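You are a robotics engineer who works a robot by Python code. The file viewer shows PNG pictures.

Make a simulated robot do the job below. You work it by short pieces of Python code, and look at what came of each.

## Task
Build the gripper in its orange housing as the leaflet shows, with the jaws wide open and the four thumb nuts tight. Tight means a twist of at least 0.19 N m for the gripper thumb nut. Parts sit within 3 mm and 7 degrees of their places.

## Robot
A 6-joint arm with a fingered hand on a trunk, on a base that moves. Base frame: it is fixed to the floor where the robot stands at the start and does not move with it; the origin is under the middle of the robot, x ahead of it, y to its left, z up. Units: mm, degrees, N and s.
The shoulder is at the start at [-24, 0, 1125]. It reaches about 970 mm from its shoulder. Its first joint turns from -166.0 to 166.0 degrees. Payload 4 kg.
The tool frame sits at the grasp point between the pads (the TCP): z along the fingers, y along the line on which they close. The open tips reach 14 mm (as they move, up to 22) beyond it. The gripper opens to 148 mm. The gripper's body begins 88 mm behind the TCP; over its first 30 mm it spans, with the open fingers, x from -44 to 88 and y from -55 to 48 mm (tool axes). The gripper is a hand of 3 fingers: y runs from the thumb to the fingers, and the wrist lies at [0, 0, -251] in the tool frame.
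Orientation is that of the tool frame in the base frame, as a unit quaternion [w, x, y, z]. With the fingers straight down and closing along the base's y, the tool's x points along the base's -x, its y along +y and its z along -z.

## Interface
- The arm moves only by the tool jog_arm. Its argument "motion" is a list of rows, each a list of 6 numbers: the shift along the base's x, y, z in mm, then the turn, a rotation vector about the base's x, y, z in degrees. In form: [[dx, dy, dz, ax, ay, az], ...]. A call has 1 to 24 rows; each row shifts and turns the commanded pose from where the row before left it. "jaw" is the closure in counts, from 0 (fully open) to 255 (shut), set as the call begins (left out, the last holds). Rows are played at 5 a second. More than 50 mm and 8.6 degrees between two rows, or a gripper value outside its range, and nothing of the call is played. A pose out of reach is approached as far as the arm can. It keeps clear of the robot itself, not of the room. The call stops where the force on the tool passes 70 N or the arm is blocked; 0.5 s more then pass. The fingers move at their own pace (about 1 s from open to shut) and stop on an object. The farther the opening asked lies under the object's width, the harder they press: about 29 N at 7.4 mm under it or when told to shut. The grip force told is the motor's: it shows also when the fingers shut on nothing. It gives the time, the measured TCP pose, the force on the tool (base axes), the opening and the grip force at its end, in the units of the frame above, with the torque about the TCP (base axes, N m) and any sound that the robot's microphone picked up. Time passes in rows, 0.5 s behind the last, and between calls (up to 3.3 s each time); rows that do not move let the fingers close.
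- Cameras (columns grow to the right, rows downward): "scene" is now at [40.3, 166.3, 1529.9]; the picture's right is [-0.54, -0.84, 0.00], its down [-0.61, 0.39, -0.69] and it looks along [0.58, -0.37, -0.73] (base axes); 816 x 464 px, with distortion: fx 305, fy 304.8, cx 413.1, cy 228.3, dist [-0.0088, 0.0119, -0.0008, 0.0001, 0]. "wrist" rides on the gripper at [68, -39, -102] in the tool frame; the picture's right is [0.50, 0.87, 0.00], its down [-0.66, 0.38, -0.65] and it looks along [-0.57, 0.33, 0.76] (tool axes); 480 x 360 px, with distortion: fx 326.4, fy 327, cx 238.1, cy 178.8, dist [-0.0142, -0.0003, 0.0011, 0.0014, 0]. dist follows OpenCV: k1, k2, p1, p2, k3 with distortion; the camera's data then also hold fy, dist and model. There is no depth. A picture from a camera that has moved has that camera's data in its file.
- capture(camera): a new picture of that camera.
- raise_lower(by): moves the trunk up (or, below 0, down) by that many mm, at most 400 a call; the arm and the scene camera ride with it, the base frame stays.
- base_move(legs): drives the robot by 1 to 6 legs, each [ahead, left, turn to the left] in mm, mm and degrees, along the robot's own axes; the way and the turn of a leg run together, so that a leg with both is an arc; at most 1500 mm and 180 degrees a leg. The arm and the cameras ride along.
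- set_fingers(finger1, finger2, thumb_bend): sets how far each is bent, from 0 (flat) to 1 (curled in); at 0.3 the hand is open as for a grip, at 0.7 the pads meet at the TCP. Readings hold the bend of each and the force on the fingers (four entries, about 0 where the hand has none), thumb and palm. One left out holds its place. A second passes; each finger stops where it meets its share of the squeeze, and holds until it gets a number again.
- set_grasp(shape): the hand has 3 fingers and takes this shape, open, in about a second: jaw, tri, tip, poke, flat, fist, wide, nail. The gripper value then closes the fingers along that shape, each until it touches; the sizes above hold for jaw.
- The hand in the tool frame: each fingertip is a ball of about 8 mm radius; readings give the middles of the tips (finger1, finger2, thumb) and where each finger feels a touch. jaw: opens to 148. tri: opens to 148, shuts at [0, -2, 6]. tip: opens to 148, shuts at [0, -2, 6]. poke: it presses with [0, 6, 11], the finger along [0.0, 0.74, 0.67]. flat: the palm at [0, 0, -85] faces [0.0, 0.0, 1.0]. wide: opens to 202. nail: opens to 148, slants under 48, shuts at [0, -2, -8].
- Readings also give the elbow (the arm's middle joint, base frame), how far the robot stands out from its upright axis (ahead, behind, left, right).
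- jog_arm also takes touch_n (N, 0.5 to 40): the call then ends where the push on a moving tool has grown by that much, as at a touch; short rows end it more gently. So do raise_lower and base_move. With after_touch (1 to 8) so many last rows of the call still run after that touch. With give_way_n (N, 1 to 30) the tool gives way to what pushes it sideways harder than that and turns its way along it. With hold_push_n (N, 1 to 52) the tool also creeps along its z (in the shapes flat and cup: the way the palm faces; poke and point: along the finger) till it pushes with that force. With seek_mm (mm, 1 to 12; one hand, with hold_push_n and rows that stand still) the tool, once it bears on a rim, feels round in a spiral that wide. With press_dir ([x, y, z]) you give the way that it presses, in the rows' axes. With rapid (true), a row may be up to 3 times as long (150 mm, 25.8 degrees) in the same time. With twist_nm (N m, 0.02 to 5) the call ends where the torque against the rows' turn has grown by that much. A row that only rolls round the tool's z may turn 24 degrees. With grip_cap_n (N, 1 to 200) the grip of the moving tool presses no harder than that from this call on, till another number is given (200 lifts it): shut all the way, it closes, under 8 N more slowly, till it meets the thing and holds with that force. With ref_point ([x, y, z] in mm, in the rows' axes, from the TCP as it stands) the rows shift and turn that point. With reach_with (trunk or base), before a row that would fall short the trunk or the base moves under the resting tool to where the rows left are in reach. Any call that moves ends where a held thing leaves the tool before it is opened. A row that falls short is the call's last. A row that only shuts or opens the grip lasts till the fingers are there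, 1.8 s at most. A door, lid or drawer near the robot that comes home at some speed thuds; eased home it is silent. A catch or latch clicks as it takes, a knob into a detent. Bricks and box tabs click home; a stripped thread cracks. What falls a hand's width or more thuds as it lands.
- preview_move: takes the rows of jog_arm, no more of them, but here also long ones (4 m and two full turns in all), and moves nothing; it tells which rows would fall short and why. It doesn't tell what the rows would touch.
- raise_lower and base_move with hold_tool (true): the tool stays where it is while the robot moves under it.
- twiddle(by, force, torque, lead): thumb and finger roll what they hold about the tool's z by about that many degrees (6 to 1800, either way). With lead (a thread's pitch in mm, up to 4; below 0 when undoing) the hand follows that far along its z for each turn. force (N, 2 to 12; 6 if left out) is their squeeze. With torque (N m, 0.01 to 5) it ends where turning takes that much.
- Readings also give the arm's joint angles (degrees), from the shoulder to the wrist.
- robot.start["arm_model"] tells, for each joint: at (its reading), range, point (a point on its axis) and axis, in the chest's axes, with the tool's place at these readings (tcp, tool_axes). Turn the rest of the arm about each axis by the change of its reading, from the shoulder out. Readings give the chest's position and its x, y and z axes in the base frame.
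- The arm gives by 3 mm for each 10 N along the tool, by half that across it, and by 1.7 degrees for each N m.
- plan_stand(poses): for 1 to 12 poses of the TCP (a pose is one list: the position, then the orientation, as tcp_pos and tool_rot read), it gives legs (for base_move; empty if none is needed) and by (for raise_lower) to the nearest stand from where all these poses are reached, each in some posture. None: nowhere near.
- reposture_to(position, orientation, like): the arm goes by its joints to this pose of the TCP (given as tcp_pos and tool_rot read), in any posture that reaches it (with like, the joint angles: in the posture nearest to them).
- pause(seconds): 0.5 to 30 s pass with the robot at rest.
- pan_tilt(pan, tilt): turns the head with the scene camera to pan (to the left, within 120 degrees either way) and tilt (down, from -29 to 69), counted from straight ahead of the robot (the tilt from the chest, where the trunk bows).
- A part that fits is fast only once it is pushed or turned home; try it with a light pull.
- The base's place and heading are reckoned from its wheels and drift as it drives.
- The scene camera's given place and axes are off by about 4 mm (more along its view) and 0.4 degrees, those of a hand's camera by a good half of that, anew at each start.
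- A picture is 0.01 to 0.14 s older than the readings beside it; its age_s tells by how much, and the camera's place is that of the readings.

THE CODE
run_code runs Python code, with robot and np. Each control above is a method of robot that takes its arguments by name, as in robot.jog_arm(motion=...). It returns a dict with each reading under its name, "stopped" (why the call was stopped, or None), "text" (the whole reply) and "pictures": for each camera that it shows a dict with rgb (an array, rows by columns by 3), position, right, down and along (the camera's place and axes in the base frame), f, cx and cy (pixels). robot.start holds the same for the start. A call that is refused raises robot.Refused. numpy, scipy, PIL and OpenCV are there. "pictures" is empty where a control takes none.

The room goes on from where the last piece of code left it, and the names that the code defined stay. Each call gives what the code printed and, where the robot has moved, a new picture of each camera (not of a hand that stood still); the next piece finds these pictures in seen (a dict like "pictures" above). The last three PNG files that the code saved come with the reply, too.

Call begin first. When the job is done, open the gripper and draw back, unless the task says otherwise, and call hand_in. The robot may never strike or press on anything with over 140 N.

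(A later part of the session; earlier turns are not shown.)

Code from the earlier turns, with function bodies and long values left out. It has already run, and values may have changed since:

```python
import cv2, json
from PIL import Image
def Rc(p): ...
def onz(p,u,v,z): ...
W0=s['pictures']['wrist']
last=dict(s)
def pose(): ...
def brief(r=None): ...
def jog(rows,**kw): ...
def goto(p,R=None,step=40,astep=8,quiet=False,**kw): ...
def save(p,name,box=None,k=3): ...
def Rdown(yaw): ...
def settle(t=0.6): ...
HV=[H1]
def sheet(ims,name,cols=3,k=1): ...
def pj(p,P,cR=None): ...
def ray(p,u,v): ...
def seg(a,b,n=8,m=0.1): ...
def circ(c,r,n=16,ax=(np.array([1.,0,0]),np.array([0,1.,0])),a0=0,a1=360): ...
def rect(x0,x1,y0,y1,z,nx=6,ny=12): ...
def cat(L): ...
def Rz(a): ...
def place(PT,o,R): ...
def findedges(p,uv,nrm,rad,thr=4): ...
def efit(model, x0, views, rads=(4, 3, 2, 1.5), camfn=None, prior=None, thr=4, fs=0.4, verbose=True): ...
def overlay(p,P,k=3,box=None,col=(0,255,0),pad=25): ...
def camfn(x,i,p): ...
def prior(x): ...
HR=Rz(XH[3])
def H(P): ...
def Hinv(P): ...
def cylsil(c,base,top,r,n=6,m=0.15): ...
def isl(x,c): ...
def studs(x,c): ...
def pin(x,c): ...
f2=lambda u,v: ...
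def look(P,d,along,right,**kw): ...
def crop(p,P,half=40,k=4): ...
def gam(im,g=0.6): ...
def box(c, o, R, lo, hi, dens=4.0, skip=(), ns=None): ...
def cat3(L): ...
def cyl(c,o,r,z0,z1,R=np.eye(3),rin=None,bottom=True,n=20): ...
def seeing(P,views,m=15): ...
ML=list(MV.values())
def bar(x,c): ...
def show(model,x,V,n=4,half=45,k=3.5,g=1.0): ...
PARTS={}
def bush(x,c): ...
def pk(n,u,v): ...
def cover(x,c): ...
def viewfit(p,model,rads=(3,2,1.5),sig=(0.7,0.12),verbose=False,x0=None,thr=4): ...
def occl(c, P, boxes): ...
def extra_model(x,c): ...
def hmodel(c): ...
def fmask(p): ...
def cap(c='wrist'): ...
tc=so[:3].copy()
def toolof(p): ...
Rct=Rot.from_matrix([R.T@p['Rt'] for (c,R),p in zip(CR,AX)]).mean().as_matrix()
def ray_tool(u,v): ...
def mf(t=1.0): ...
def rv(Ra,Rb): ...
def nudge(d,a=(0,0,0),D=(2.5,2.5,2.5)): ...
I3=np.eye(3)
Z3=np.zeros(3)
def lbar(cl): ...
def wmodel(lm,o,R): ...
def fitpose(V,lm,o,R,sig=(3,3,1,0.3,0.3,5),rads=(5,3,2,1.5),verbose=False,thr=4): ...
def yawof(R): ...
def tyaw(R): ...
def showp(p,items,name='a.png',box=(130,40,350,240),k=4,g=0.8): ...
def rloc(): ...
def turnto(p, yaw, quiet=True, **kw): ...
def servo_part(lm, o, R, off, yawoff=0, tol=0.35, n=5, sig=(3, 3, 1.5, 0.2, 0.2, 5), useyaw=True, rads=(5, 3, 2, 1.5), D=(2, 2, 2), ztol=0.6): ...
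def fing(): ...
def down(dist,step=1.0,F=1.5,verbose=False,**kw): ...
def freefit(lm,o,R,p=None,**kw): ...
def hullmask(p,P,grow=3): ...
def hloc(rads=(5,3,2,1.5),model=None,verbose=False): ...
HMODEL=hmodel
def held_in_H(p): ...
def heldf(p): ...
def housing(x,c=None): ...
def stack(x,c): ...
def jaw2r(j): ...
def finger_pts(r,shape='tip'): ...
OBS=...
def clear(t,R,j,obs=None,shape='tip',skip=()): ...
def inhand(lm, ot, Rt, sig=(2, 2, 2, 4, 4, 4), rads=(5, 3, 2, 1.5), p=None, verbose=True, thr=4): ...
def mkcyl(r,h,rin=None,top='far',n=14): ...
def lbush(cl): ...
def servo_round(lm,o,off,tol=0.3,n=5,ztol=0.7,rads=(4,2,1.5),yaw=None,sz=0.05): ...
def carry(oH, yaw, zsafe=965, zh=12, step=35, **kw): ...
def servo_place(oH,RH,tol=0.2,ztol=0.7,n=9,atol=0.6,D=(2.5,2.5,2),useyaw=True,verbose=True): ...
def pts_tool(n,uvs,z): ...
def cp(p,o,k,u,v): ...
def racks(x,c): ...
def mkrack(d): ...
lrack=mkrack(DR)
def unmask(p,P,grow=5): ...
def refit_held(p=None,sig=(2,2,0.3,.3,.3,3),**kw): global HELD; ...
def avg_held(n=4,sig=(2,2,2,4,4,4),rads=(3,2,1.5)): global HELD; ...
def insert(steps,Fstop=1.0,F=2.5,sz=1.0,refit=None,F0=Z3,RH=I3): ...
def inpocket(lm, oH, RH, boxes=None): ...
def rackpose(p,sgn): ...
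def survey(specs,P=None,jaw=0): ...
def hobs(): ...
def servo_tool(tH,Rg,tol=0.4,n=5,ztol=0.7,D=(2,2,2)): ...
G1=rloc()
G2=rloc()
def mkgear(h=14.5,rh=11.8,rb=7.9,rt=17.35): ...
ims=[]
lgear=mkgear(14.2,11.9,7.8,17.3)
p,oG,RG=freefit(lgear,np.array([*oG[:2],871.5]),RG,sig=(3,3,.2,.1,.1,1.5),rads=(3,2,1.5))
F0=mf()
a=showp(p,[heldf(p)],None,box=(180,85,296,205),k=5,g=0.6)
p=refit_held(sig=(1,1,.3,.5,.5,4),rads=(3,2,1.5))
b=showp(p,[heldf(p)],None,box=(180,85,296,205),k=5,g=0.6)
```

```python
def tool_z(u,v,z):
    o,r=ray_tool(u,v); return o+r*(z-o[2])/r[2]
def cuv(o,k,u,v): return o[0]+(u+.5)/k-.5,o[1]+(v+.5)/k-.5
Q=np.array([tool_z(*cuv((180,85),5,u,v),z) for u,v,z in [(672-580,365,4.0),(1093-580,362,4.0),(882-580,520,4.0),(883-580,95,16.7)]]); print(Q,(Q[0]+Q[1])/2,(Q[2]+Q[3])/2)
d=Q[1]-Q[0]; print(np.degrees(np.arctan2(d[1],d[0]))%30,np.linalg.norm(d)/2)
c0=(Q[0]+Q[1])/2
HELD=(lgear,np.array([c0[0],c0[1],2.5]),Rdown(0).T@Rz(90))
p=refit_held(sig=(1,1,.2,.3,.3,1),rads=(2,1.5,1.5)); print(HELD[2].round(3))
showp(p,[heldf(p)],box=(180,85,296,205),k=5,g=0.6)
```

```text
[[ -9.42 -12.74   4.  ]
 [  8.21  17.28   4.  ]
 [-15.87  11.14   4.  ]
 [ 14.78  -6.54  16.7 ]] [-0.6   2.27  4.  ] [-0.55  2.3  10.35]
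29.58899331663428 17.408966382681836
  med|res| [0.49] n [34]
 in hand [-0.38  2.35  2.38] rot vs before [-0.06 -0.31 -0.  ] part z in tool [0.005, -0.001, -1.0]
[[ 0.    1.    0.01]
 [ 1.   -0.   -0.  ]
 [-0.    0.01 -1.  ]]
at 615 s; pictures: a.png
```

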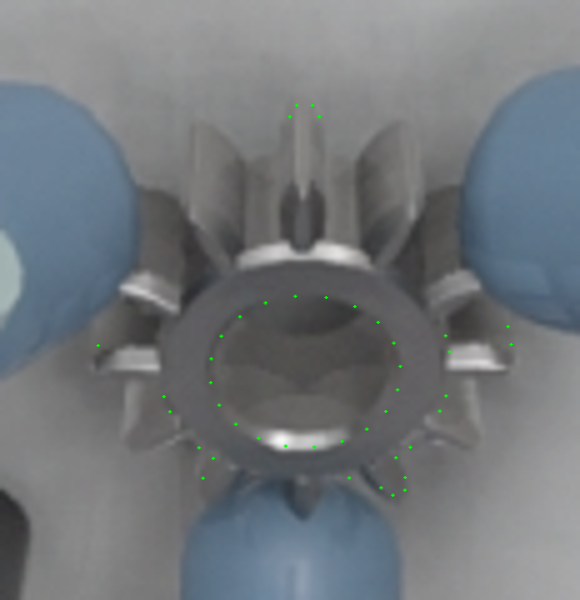

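```python
def touchdown(maxd,F0,thr=0.6,step=0.7):
    for i in range(int(maxd/step)):
        jog([[0,0,-step,0,0,0]]); F=mf()-F0
        if F[2]>thr: break
    print(' touch after',round((i+1)*step,1),'F',F,'tcp',last['tcp_pos'],'ff',last['finger forces']); return F
F0=mf(2); jog([[0,0,-3,0,0,0]]*3); touchdown(6,F0,0.8)
jog([[0]*6]*5,jaw=178); settle(); F0=mf(2); HELD=None
pa=rloc()
touchdown(6,F0,0.8,0.6); pb=rloc()
def gfit(p,zb,x0):
    f=lambda x: wmodel(mkgear(x[3],x[4],x[5],x[6]),p['t']+p['R']@np.array([x[0],x[1],zb-x[3]]),Rz(x[2]))
    x=efit(lambda x,c:f(x)(c),x0,[p],rads=(3,2,1.5),thr=3,prior=lambda x:[(x[3]-14.2)/1]); return x,f(x)
x,f=gfit(pb,13.85,[0.1,1.9,-5,14.2,11.9,7.8,17.3]); print(x)
showp(pb,[f],box=(180,90,300,210),k=6,g=0.6)
```

```text
touch after 4.2 F [ 0.26 -0.14  2.21] tcp [575.0, -292.4, 873.5] ff [3.5, 3.3, 0.1, 0.0, 3.0, 0.0]
 touch after 3.0 F [ 0.13 -0.13  1.83] tcp [576.1, -291.8, 872.1] ff [1.1, 0.8, 0.0, 0.0, 0.1, 0.0]
  med|res| [0.38] n [58]
[-0.41  1.78 -4.23 14.18 11.99  7.3  17.37]
at 638 s; pictures: scene, wrist, a.png
```

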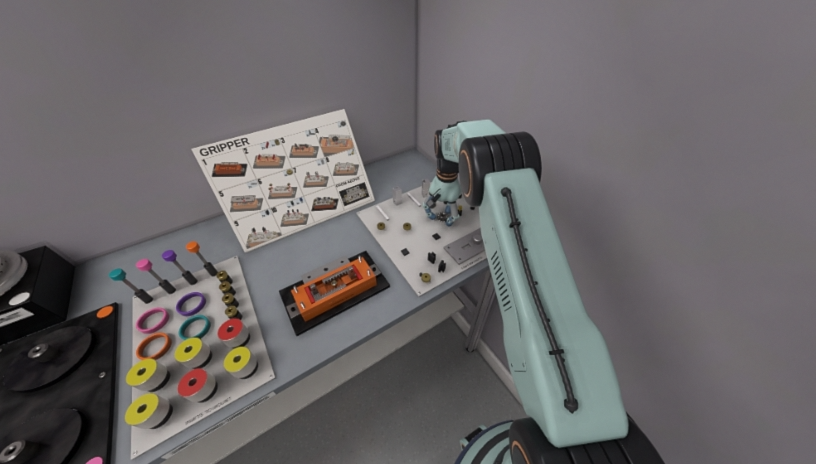

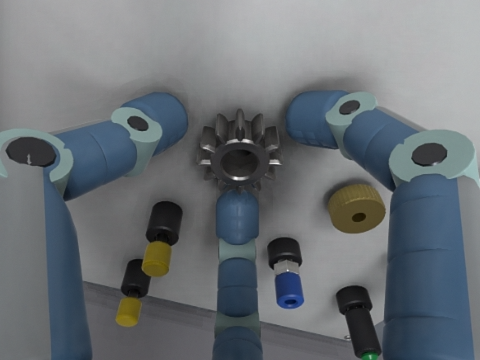

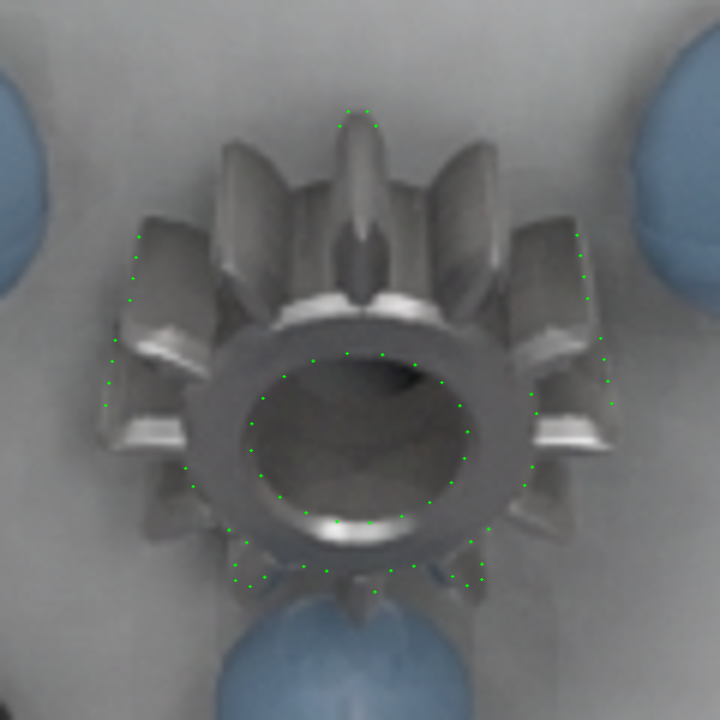

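```python
print([tool_z(*cuv((180,90),6,u,v),z) for u,v,z in [(358,108,13.85),(103,440,0.3),(617,440,0.3),(360,628,0.3),(360,628,-0.7)]])
lgear=mkgear(14.2,12.0,7.6,17.37)
import scipy.optimize as so_
def shift_px(a,b,box):
    A=cv2.cvtColor(a['rgb'],cv2.COLOR_RGB2GRAY).astype(np.float32);B=cv2.cvtColor(b['rgb'],cv2.COLOR_RGB2GRAY).astype(np.float32)
    T_=A[box[1]:box[3],box[0]:box[2]]; m=14; S=B[box[1]-m:box[3]+m,box[0]-m:box[2]+m]
    r=cv2.matchTemplate(S,T_,cv2.TM_CCOEFF_NORMED); j,i=np.unravel_index(r.argmax(),r.shape)
    f=lambda a,b,c:0.5*(a-c)/(a-2*b+c)
    return np.array([i-m+f(r[j,i-1],r[j,i],r[j,i+1]),j-m+f(r[j-1,i],r[j,i],r[j+1,i])]),round(float(r.max()),2)
jog([[0,0,3.6,0,0,0]]); settle(); pc=rloc()
# the rise, from the picture's shift of things on the mat
print('shift gear',shift_px(pb,pc,(212,135,268,188)),'nut',shift_px(pb,pc,(335,186,378,230)),'yel',shift_px(pb,pc,(140,200,185,275)))
def tool_uv(P): return pj(W0,np.array(P,float),(-Rct.T@tc,Rct.T))
print('per mm rise',tool_uv([[-0.4,1.8,0.7]])-tool_uv([[-0.4,1.8,-0.3]]),pc['tcp'])
F0=mf()
r=jog([[0]*6]*6,jaw=255,grip_cap_n=4); settle(2); fing(); pd=rloc()
print('closing',shift_px(pc,pd,(212,130,268,182)))
r=jog([[0,0,2,0,0,0]]*6); print(mf(2)-F0); fing(); pe=rloc()
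print('lifted',shift_px(pc,pe,(212,130,268,182)))
save(np.hstack([gam(q['rgb'][85:205,180:300],0.6) for q in(pc,pe)]),'a.png',k=5)
```

```text
[array([14.37, -6.77, 13.85]), array([ -9.38, -12.95,   0.3 ]), array([ 7.92, 17.12,  0.3 ]), array([-15.93,  10.93,   0.3 ]), array([-15.1 ,  10.44,  -0.7 ])]
shift gear (array([ 0.38, -4.58]), 0.94) nut (array([-1.34, -4.83]), 0.97) yel (array([ 1.66, -4.93]), 0.98)
per mm rise [[-0.01 -1.54]] [ 574.8 -292.1  874.3]
   op 30.9 gf 4.3 ff [3.6, 4.1, 0.1, 0.0, 2.9, 0.0] tips [[20.9, 13.5, 5.8], [-20.9, 13.1, 5.9], [0.3, -20.5, 5.7]] touch [[14.8, 11.6, 6.2], [-15.6, 9.3, 6.1], [0.4, -14.9, 6.9]]
closing (array([1.58, 1.25]), 0.94)
[-0.18 -0.13 -0.52]
   op 30.9 gf 3.8 ff [3.7, 3.8, 0.0, 0.0, 2.7, 0.1] tips [[20.9, 13.5, 5.8], [-20.9, 13.1, 5.9], [0.1, -22.2, 6.2]] touch [[15.6, 10.9, 5.8], [-15.3, 9.8, 6.1], [-0.1, -15.0, 6.2]]
lifted (array([1.55, 0.99]), 0.94)
at 647 s; pictures: scene, wrist, a.png
```

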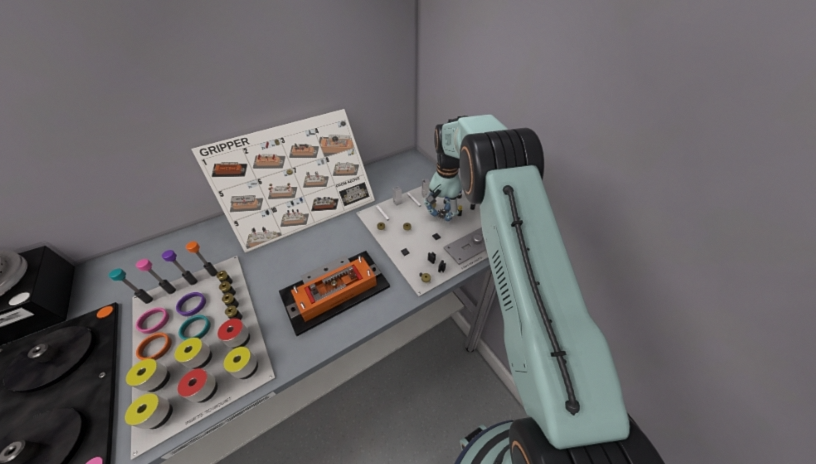

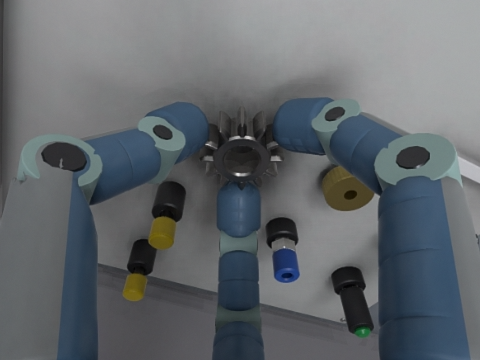

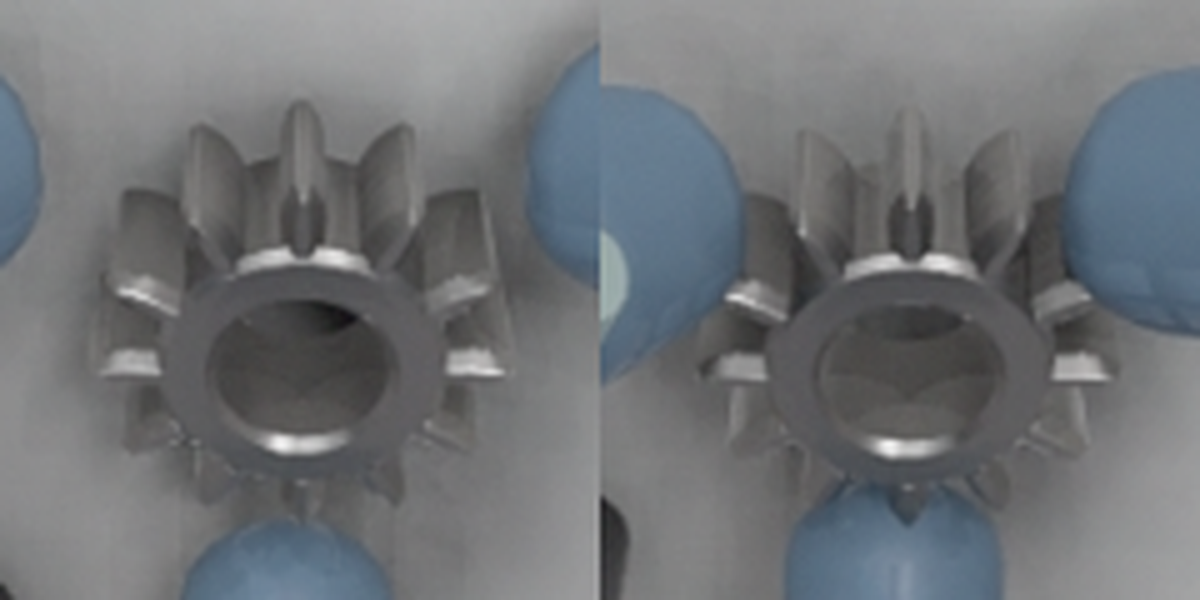

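```python
HELD=(lgear,np.array([-0.7,2.85,2.65]),Rdown(0).T@Rz(90))
RH=Rz(-2.9); print(tyaw(HR@RH@HELD[2].T))
carry([0,-0.1,18],-93,zsafe=975,zh=14,step=20)
pf=rloc(); print('in hand since lift',shift_px(pe,pf,(218,140,264,180))); fing()
p=servo_place([0,-0.1,16],RH,tol=0.2)
pf=rloc(); print('in hand since lift',shift_px(pe,pf,(218,140,264,180)))
showp(p,[heldf(p)],box=(160,60,320,210),k=5,g=0.6)
```

```text
-93.02294572060315
in hand since lift (array([-0.11, -0.19]), 0.87)
   op 30.1 gf 4.1 ff [3.7, 3.5, 0.0, 0.0, 2.9, 0.0] tips [[21.2, 11.1, 5.8], [-21.2, 12.9, 6.2], [-0.6, -22.2, 6.7]] touch [[14.9, 11.0, 6.0], [-16.3, 10.5, 5.1], [0.4, -15.0, 6.2]]
 place err [ 0.11 -0.16 -0.51] ang [ 0.14 -0.19  0.23] [0.28, 0.19]
in hand since lift (array([ 0.08, -0.06]), 0.88)
at 656 s; pictures: scene, wrist, a.png
```

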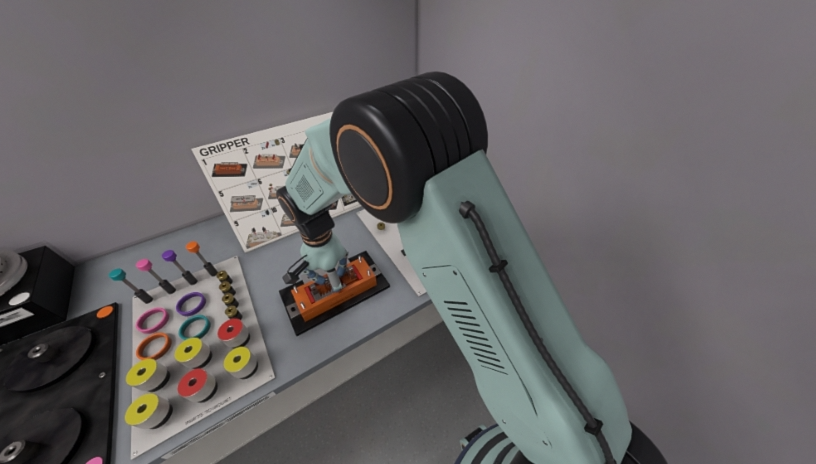

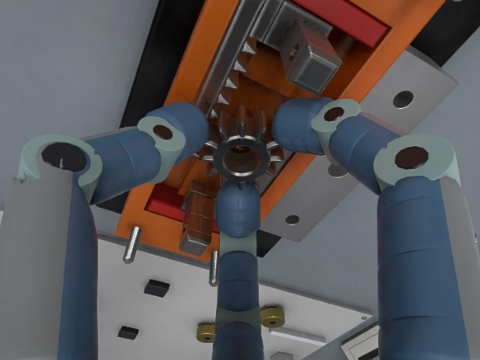

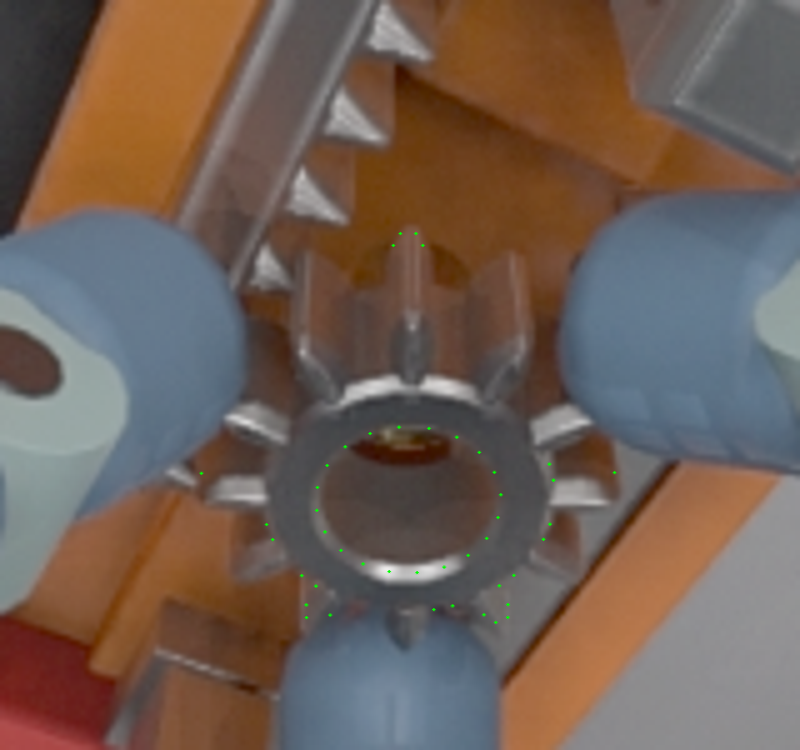

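```python
F0=mf(2)
def insert(steps,Fstop=1.0,F=2.5,sz=1.0,refit=None,F0=Z3,RH=I3,track=None):
    for n in steps:
        r=jog([[0,0,-sz,0,0,0]]*n,touch_n=F); Fm=mf()-F0; p=hloc()
        if refit: refit_held(p,sig=refit,rads=(3,2,1.5),verbose=False)
        o,R=held_in_H(p); print('  part',o,rv(R,RH),'F',Fm,'ff',[last['finger forces'][i] for i in(0,1,4)],shift_px(track[0],p,track[1]) if track else '')
        if Fm[2]>Fstop or r['stopped']: break
    return p
p=insert([2,1,1,1,1,1],Fstop=1.0,F0=F0,RH=RH,track=(pf,(218,140,264,180)))
showp(p,[heldf(p)],box=(160,60,320,210),k=4,g=0.6)
```

```text
part [-0.    0.15 14.39] [-0.14  0.21 -0.23] F [-0.1   0.32  0.06] ff [3.8, 3.7, 2.5] (array([-0.21,  0.33]), 0.92)
  part [ 0.02  0.14 13.27] [-0.15  0.21 -0.25] F [ 0.05 -0.1   0.53] ff [3.8, 4.4, 2.5] (array([0.09, 0.31]), 0.88)
  part [ 0.1   0.02 12.29] [-0.2   0.21 -0.24] F [ 0.17 -0.4   1.08] ff [4.1, 4.5, 2.5] (array([0.34, 0.56]), 0.83)
at 663 s; pictures: scene, wrist, a.png
```

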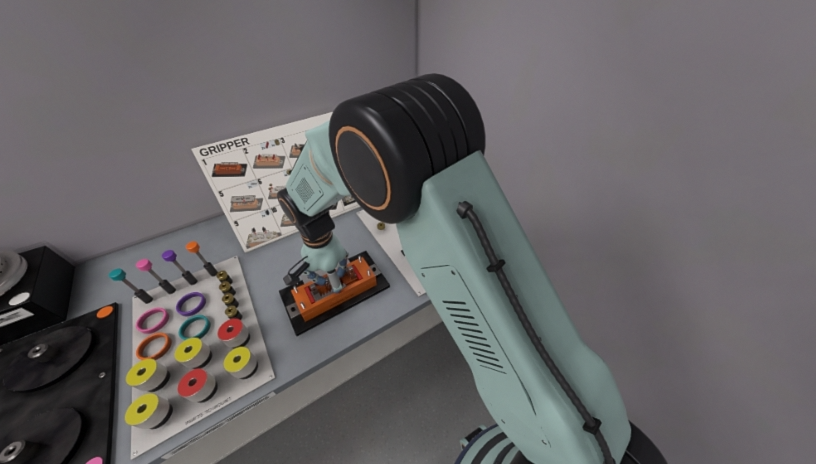

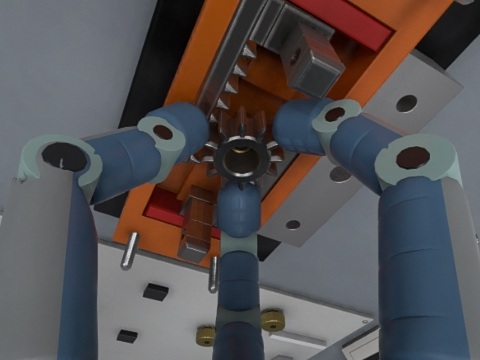

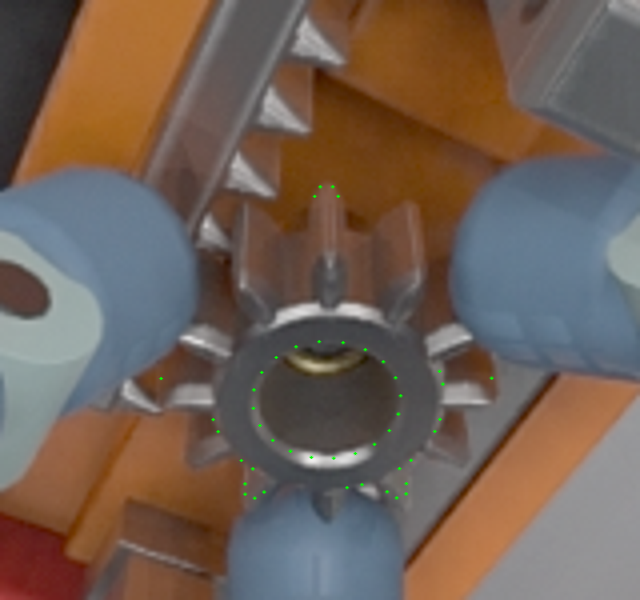

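```python
fing(); print(Hinv(p['t']))
Ps=[rloc()['rgb'].astype(float) for i in range(4)]; q=dict(p); q['rgb']=np.mean(Ps,0).astype(np.uint8); q.pop('mask')
a=showp(q,[lambda c:cat3([circ(H([0,-0.1,-1.5]),7,36)])],None,box=(190,100,290,190),k=10,g=0.55)
Image.fromarray(a).save('a.png')
```

```text
op 31.5 gf 4.5 ff [4.1, 4.5, 0.0, 0.0, 2.5, 0.0] tips [[20.9, 13.1, 6.4], [-20.9, 12.8, 4.5], [0.2, -22.4, 5.9]] touch [[14.7, 11.1, 5.2], [-15.1, 10.9, 5.8], [-0.5, -15.1, 6.7]]
[-2.7   0.88 14.95]
at 663 s; pictures: a.png
```

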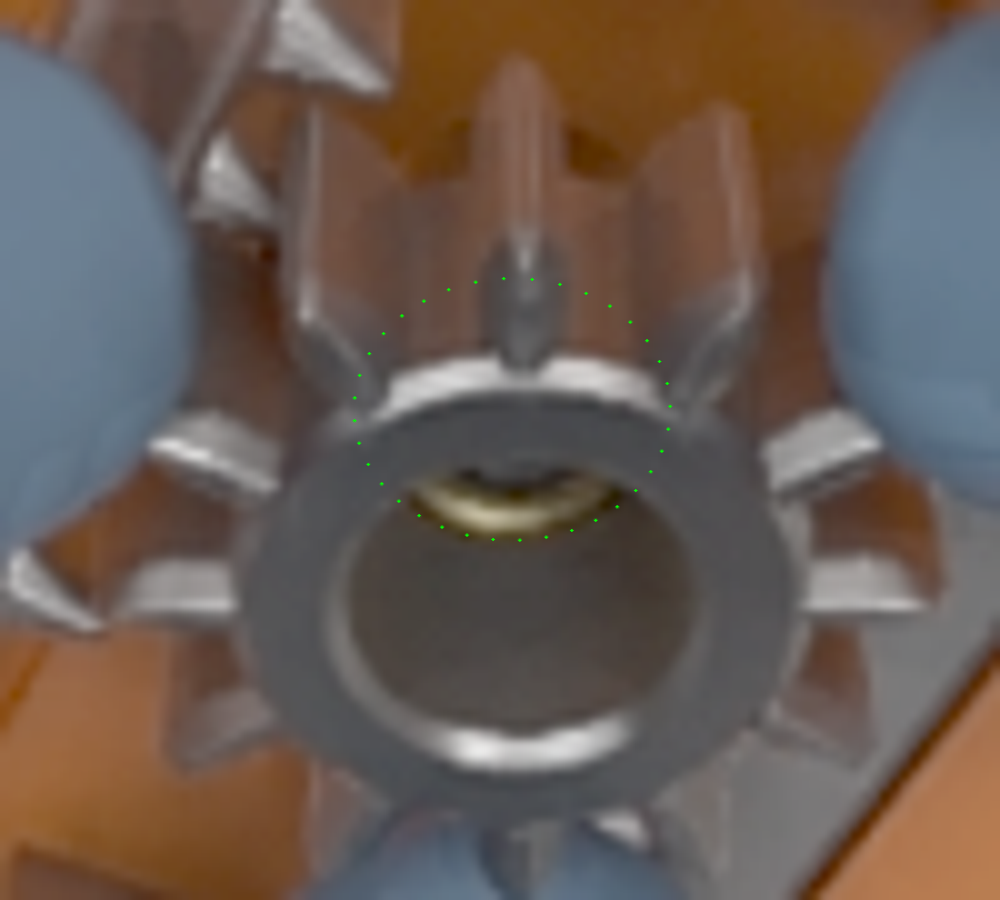

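```python
p=insert([1],Fstop=1.0,F0=F0,RH=RH,track=(pf,(218,140,264,180)))
r=jog([[0]*6]*6,jaw=182); settle(1); HELD=None
p=hloc(); a=gam(p['rgb'][70:210,160:320],0.6)
jog([[0,0,8,0,0,0]]*4); jog([[0]*6]*2,jaw=130); settle()
p=hloc(); b=gam(p['rgb'][20:160,160:320],0.6)
save(np.hstack([a,b]),'a.png',k=4)
```

```text
part [ 0.2  -0.13 11.53] [-0.22  0.22 -0.25] F [ 0.86 -0.34  1.51] ff [4.0, 4.7, 2.4] (array([0.91, 1.  ]), 0.84)
at 671 s; pictures: scene, wrist, a.png
```

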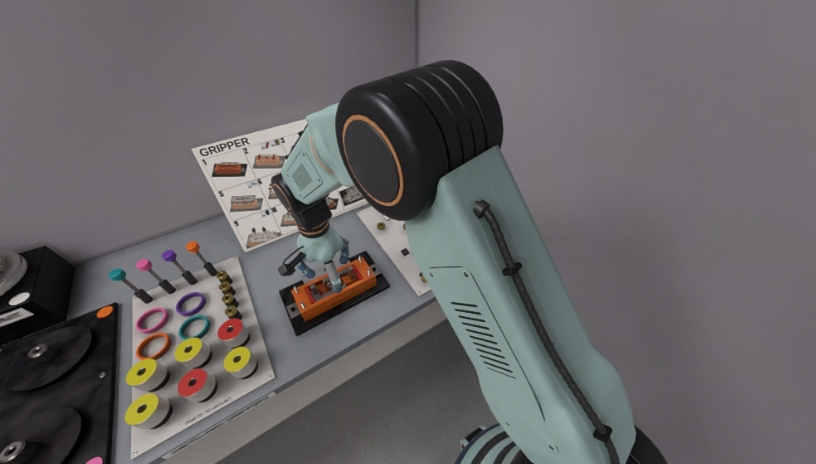

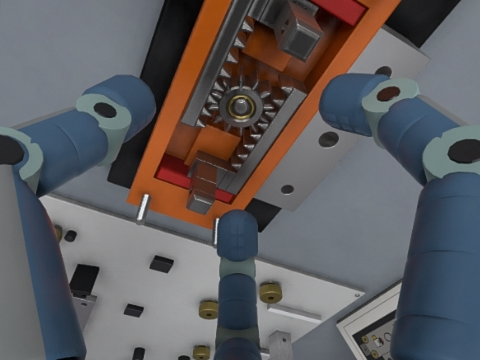

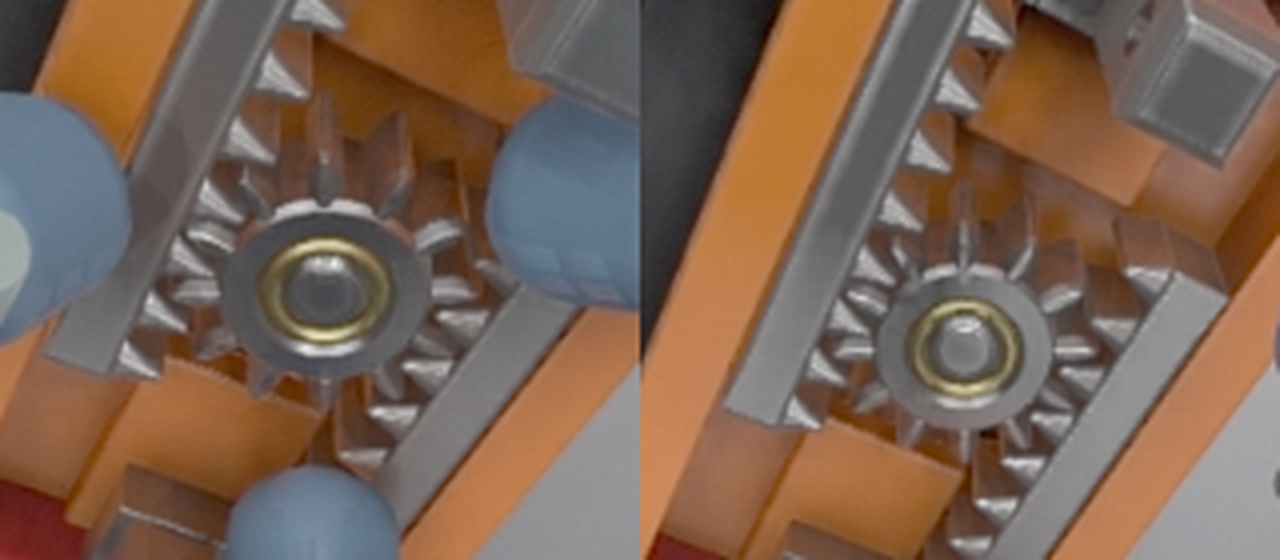

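```python
V=survey([(-90,25,245),(-180,15,240),(-20,25,240)])
for sgn in(1,-1):
    R0=I3 if sgn>0 else Rz(180); o0=np.array([0,47.4*sgn,-16.])
    o,R=fitpose(V,inpocket(lrack,o0,R0),H(o0),HR@R0,sig=(1,2,1,2,2,1),rads=(4,2,1.5)); print(' rack',sgn,Hinv(o),rv(R,HR@R0))
def studtop(x,c): return cat([circ(H([sx*24.87,sy*83.75-0.1,x[0]]),x[1],10) for sx in(-1,1) for sy in(-1,1)])
print('stud top',efit(studtop,[21,1.9],V+HV[1:4],rads=(2,1.5)))
print('gear top',efit(lambda x,c:cat([circ(H([x[0],x[1],x[2]]),x[3],24)]),[0,0,-1.5,11.8],V,rads=(2,1.5)))
xc=PARTS['cover']; print(xc)
def knob(x,c): return wmodel(mkcyl(x[2],x[3]),np.array([x[0],x[1],xc[2]+x[3]]),I3)(c)
VV=seeing([438,-313,870],ML); xk=efit(knob,[438.6,-313,13,16],VV,rads=(5,3,2,1.5)); print(xk)
sheet(show(knob,xk,VV,4,40,3.5),'a.png',4)
```

```text
rack 1 [ -0.16  47.46 -16.17] [-0.23 -0.08  0.71]
 rack -1 [ -0.1  -47.63 -16.14] [-0.22 -0.34 -0.48]
  med|res| [0.22, 0.23, 0.3, 0.28, 0.25, 0.18] n [38, 37, 31, 34, 37, 40]
stud top [22.11  1.98]
  med|res| [0.19, 0.16, 0.2] n [24, 24, 24]
gear top [ 0.07 -0.27 -0.49 11.18]
[ 438.63 -312.99  864.43   -0.15   35.89   94.41   24.94   83.64    3.39    6.74   25.01   53.91    7.44]
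  med|res| [0.49, 0.28, 0.27, 0.26, 0.37] n [34, 39, 36, 31, 33]
[ 438.59 -313.2    12.7    14.91]
at 682 s; pictures: scene, wrist, a.png
```

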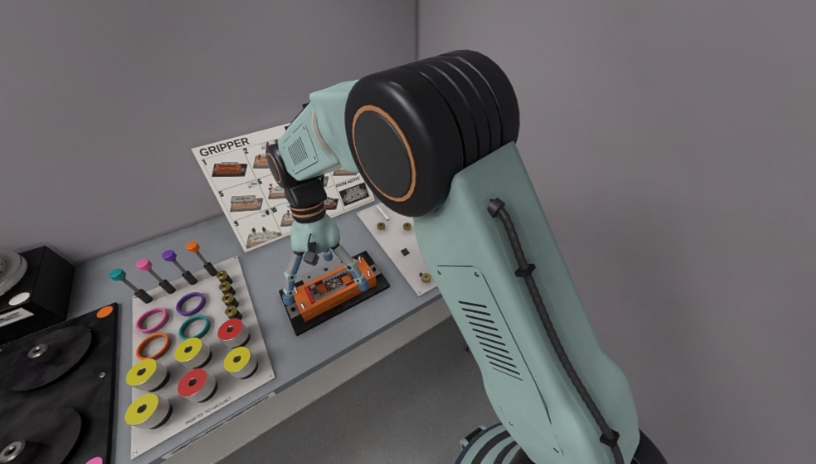

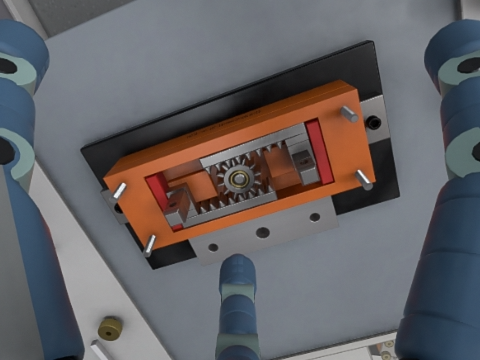

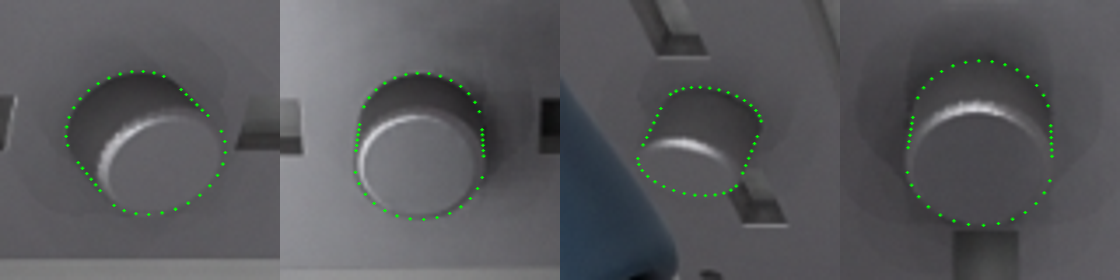

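```python
CD=np.array([35.89,94.6,24.94,83.75,3.39,6.74,25.01,53.91,6.3])
def mkcover(d):
    ox,oy,hx,hy,hr,sx,s0,s1,th=d
    def lm(cl):
        L=[circ([a*hx,b*hy,0],hr,12) for a in(-1,1) for b in(-1,1)]+rect(-sx,sx,s0,s1,0,7,10)+rect(-sx,sx,-s1,-s0,0,7,10)+rect(-ox,ox,-oy,oy,0,14,40)
        P,T_,M=cat3(L); return P,T_,M&occl(cl,P,[([-13,-13,0],[13,13,17])])
    return lm
lcover=mkcover(CD); oC=np.array([438.6,-313,864.]); RC=Rz(-0.15)
jog([[0]*6]*2,jaw=185); turnto(oC+[0,0,110],-90); goto(oC+[0,0,45],Rdown(-90),quiet=True); settle()
p,oC,RC=freefit(lcover,oC,RC,sig=(3,3,1,.3,.3,2))
p,oC,RC=servo_part(lcover,oC,RC,[0,0.7,28],yawoff=-90,sig=(3,3,1,.3,.3,2),tol=0.5)
r=down(12,2,2.5); settle(); brief()
p,oC,RC=freefit(lcover,oC,RC,sig=(3,3,1,.3,.3,2)); HELD=(lcover,(oC-p['t'])@p['R'],p['R'].T@RC)
showp(p,[heldf(p)],box=(60,0,420,300),k=2.8)
```

```text
free [ 439.42 -314.53  863.14] -0.1 in tool [-3.27  0.91 45.07] tcp [ 438.6 -310.4  910.2] [ 438.4  -311.22  908.2 ]
 servo [ 439.43 -314.52  863.11] -0.1 d [  0.26  -3.27 -17.1 ] a [0. 0. 0.]
 servo [ 439.01 -314.41  863.92] -0.2 d [ 0.29  0.36 -0.21] a [0. 0. 0.]
t 692.5 p [ 438.8 -312.7  881.2] z [0.003, 0.0, -1.0] y [1.0, 0.0, 0.003] F [-0.4, 0.4, 0.8] T [0.0, 0.0, 0.01] op 40.2 gf 0.1 stop None
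 free [ 439.59 -314.59  863.43] -0.2 in tool [-0.87  1.36 16.26] tcp [ 438.8 -312.7  881.2] [ 438.16 -313.7   879.68]
at 693 s; pictures: scene, wrist, a.png
```

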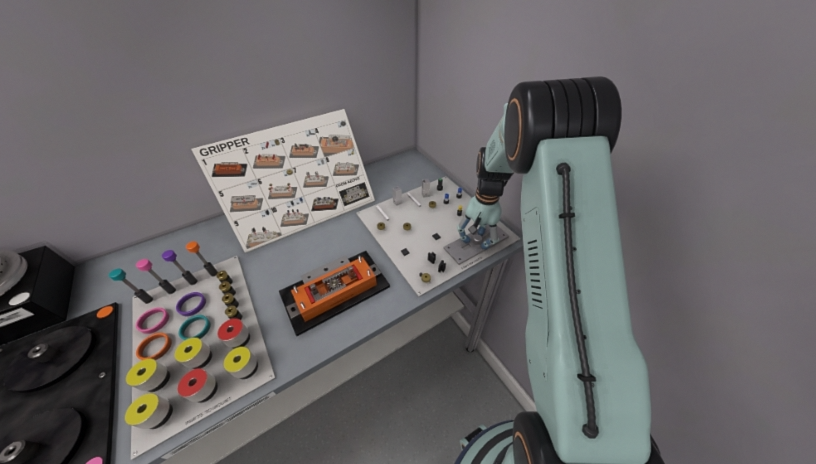

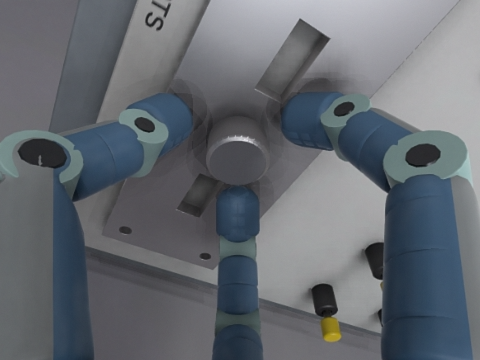

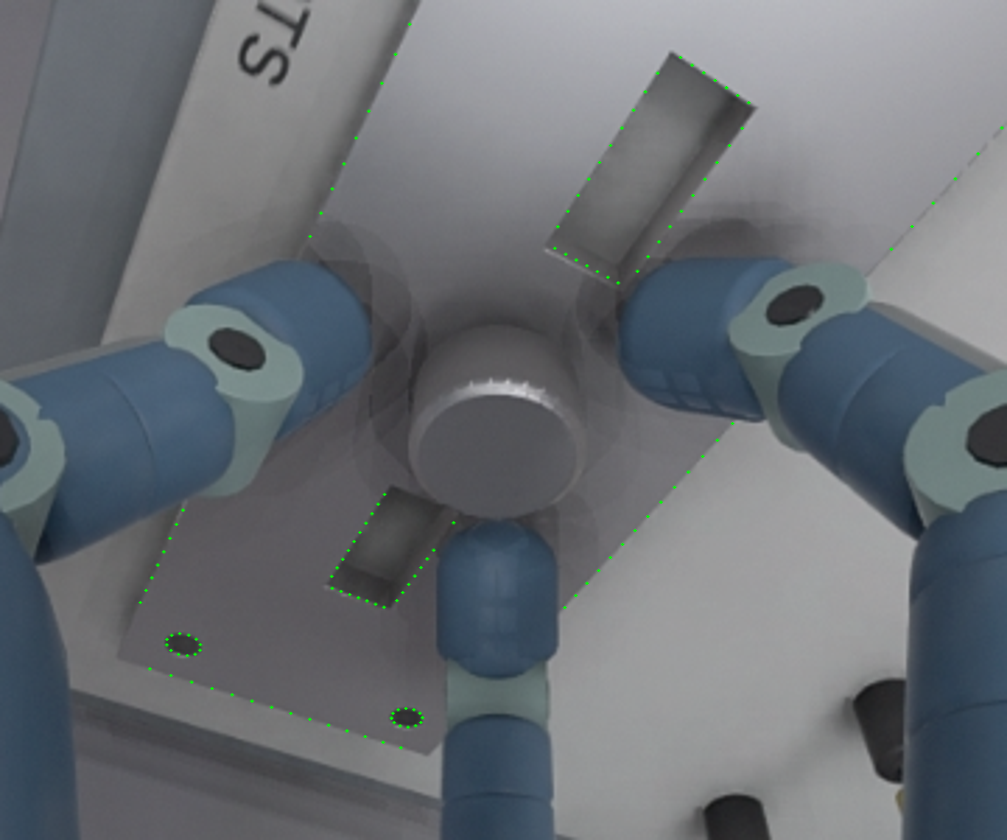

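```python
jog([[0,0,-1.2,0,0,0]]); F0=mf(); p=refit_held(sig=(2,2,2,1,1,1))
r=jog([[0]*6]*6,jaw=255,grip_cap_n=12); settle(3); fing()
r=jog([[0,0,2,0,0,0]]*6); print(mf(2)-F0); fing()
p=refit_held(sig=(2,2,2,3,3,3)); settle(3); p=refit_held(sig=(2,2,2,3,3,3))
def hmodel2(c):
    # the housing as a reference, without what the held part hides
    P,T_,M=hmodel(c); return P,T_,M
p0,_=pose(); goto([p0[0],p0[1],985],None,quiet=True,step=12)
goto([480,-120,985],None,quiet=True,step=20); p=refit_held(sig=(2,2,2,3,3,3)); fing()
```

```text
med|res| [0.15] n [131]
 in hand [-0.83  1.42 14.68] rot vs before [0. 0. 0.] part z in tool [0.007, 0.004, -1.0]
   op 20.0 gf 12.2 ff [9.7, 11.1, 0.1, 0.1, 11.9, 0.0] tips [[15.0, 9.5, 6.1], [-17.5, 10.5, 5.5], [-0.3, -17.3, 6.0]] touch [[11.7, 6.8, 6.4], [-13.3, 7.3, 6.9], [-1.0, -12.3, 6.5]]
[ 0.05 -0.03 -2.65]
   op 20.0 gf 12.4 ff [9.5, 11.0, 0.0, 0.1, 11.2, 0.0] tips [[15.0, 9.5, 6.1], [-17.5, 10.5, 5.5], [-0.3, -17.3, 6.0]] touch [[10.4, 6.0, 6.1], [-12.4, 6.5, 6.1], [-1.4, -11.5, 6.3]]
  med|res| [0.18] n [131]
 in hand [-0.6   1.17 13.37] rot vs before [ 0.4   0.85 -0.42] part z in tool [-0.008, 0.011, -1.0]
  med|res| [0.18] n [132]
 in hand [-0.77  1.1  13.55] rot vs before [-0.25  0.03  0.54] part z in tool [-0.009, 0.006, -1.0]
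  med|res| [0.16] n [132]
 in hand [-0.5   1.31 14.07] rot vs before [-0.14 -0.26 -1.07] part z in tool [-0.004, 0.004, -1.0]
   op 19.6 gf 11.9 ff [9.9, 11.4, 0.1, 0.1, 11.5, 0.0] tips [[14.7, 9.4, 4.8], [-16.9, 10.0, 5.7], [-0.3, -17.3, 6.0]] touch [[11.3, 6.0, 6.5], [-13.5, 6.9, 6.8], [-1.1, -11.5, 5.7]]
at 710 s; pictures: scene, wrist
```

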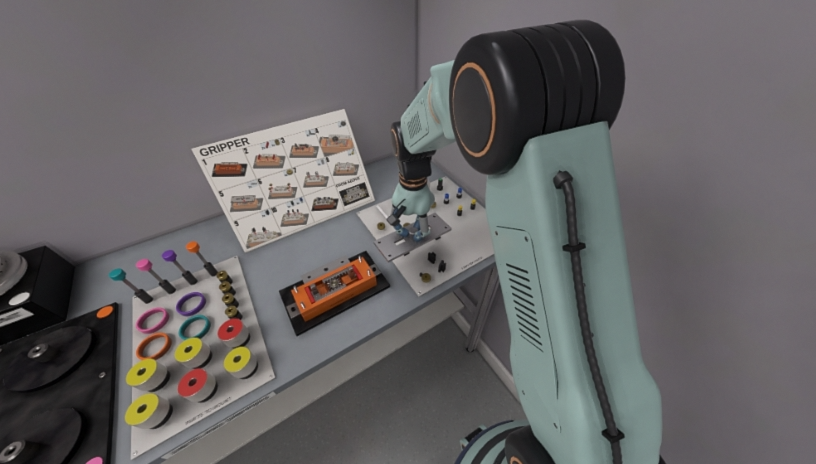

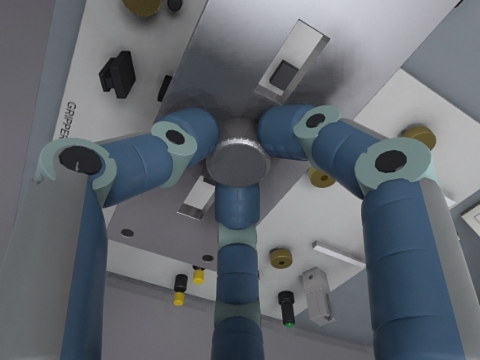

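```python
HULL=np.array([[a*36,b*95,z] for a in(-1,1) for b in(-1,-0.5,0,0.5,1) for z in(0,-6.5)])
def hloc(rads=(5,3,2,1.5),model=None,verbose=False):
    p=rloc(); m0=p['mask'].copy()
    if HELD is not None:
        lm,ot,Rt=HELD[:3]; P=lm(np.array([100.,0,100]))[0] if HULL is None else HULL
        p['mask']=m0|hullmask(p,(P@Rt.T+ot)@p['R'].T+p['t'],4)
    viewfit(p,model or HMODEL,rads=rads,sig=(1.5,0.3),verbose=verbose); p['mask2']=p['mask']; p['mask']=m0; p['t'],p['R']=toolof(p); return p
carry([0,-0.1,40],-90,zsafe=985,zh=8,step=15); settle(2)
p=refit_held(sig=(2,2,2,3,3,3)); p=hloc(verbose=True); print(p['dv'],held_in_H(p)[0],rv(held_in_H(p)[1],I3))
p=servo_place([0,-0.1,39],I3,tol=0.3,atol=0.35,n=5); settle(2)
p=hloc(verbose=True); refit_held(p,sig=(2,2,2,3,3,3)); print(p['dv'],held_in_H(p)[0],rv(held_in_H(p)[1],I3))
q=dict(p);q['mask']=p['mask2']; showp(q,[hmodel],box=(0,0,480,300),k=2.4)
```

```text
med|res| [0.1] n [135]
 in hand [-1.01  1.42 14.84] rot vs before [ 0.9  -0.64  0.41] part z in tool [0.007, 0.02, -1.0]
  med|res| [0.02] n [7]
[-0.59  0.    0.04  0.    0.09  0.06] [-0.32 -0.42 45.2 ] [-0.19  1.5   0.56]
 place err [-2.21  1.67 -4.75] ang [ 0.4  -1.22  0.03] [0.45, 0.78, 2.96, 2.91, 2.77]
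  med|res| [0.12] n [18]
  med|res| [0.13] n [131]
 in hand [-1.    1.11 14.66] rot vs before [-0.36  0.23 -0.03] part z in tool [0.003, 0.014, -1.0]
[ 2.96  0.    3.76 -0.27  0.82 -0.08] [ 1.92 -1.76 43.87] [-0.17  0.84 -0.01]
at 726 s; pictures: scene, wrist, a.png
```

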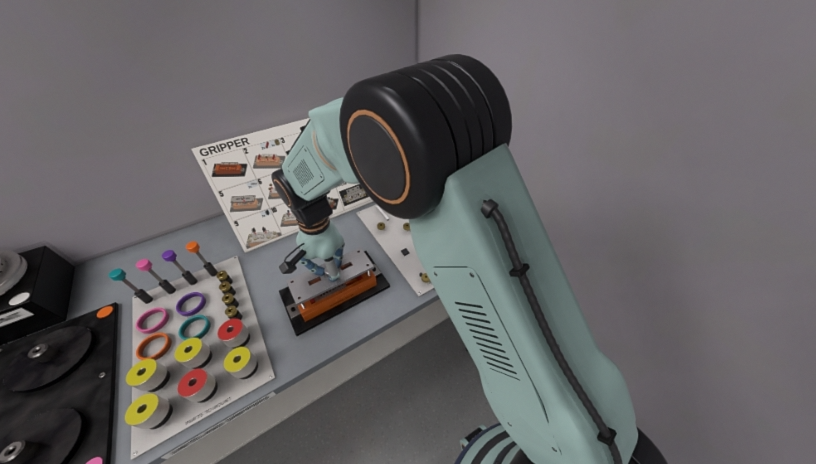

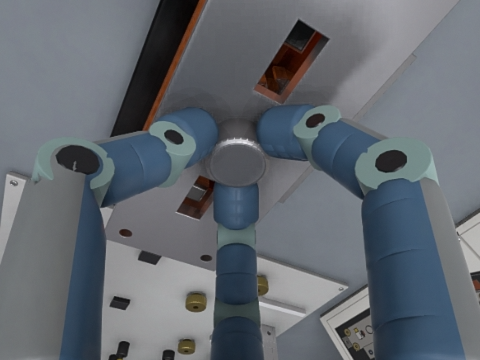

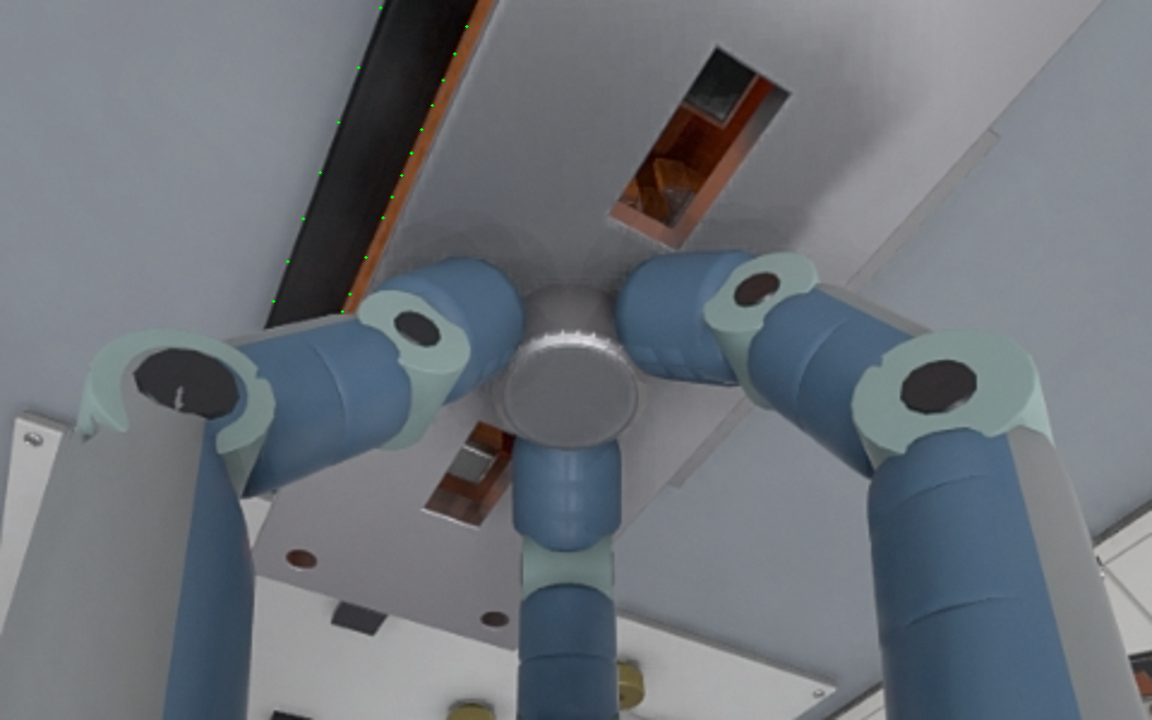

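```python
print(mf(), last['tcp_pos'], Hinv(last['tcp_pos']))
POSTS=[(-0.16,47.46),(-0.1,-47.63)]
def cloc(verbose=True,sig=(0.7,0.15)):
    p=rloc(); refit_held(p,sig=(2,2,2,3,3,3),rads=(3,2,1.5),verbose=False)
    ot,Rt=HELD[1:]; ccl=(-Rct.T@tc-ot)@Rt   # camera in the cover's frame
    def model(c):
        L=[hmodel(c)]
        for x,y in POSTS:
            P,T_=cat(rect(x-4.61,x+4.61,y-4.61,y+4.61,28.2,8,8)); L.append((H(P),T_))
        P,T_,M=cat3(L); Q=((P-p['t'])@p['R']-ot)@Rt; free=np.ones(len(P),bool)
        for z in(0,-6.3):
            s_=(z-Q[:,2])/(ccl[2]-Q[:,2]); X=Q+(ccl-Q)*s_[:,None]
            ins=(abs(X[:,0])<37.6)&(abs(X[:,1])<96.5); slot=(abs(X[:,0])<5.9)&(abs(X[:,1])>26)&(abs(X[:,1])<53)
            free&=(~ins|slot|(s_<0))
        return P,T_,M&free
    viewfit(p,model,rads=(4,3,2,1.5),sig=sig,verbose=verbose); p['t'],p['R']=toolof(p); p['model']=model
    o,R=held_in_H(p); print(' cover',o,rv(R,I3),'dv',p['dv']); return p
p=cloc()
showp(p,[p['model']],box=(100,0,440,260),k=3.2)
```

```text
[-0.09  0.11 -2.97] [501.6, 98.7, 958.0] [-0.56  0.29 55.06]
  med|res| [0.25] n [48]
 cover [-0.17 -0.63 39.22] [ 0.62 -0.95  0.29] dv [-1.5   0.05 -1.15  0.21 -0.32 -0.16]
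at 727 s; pictures: scene, wrist, a.png
```

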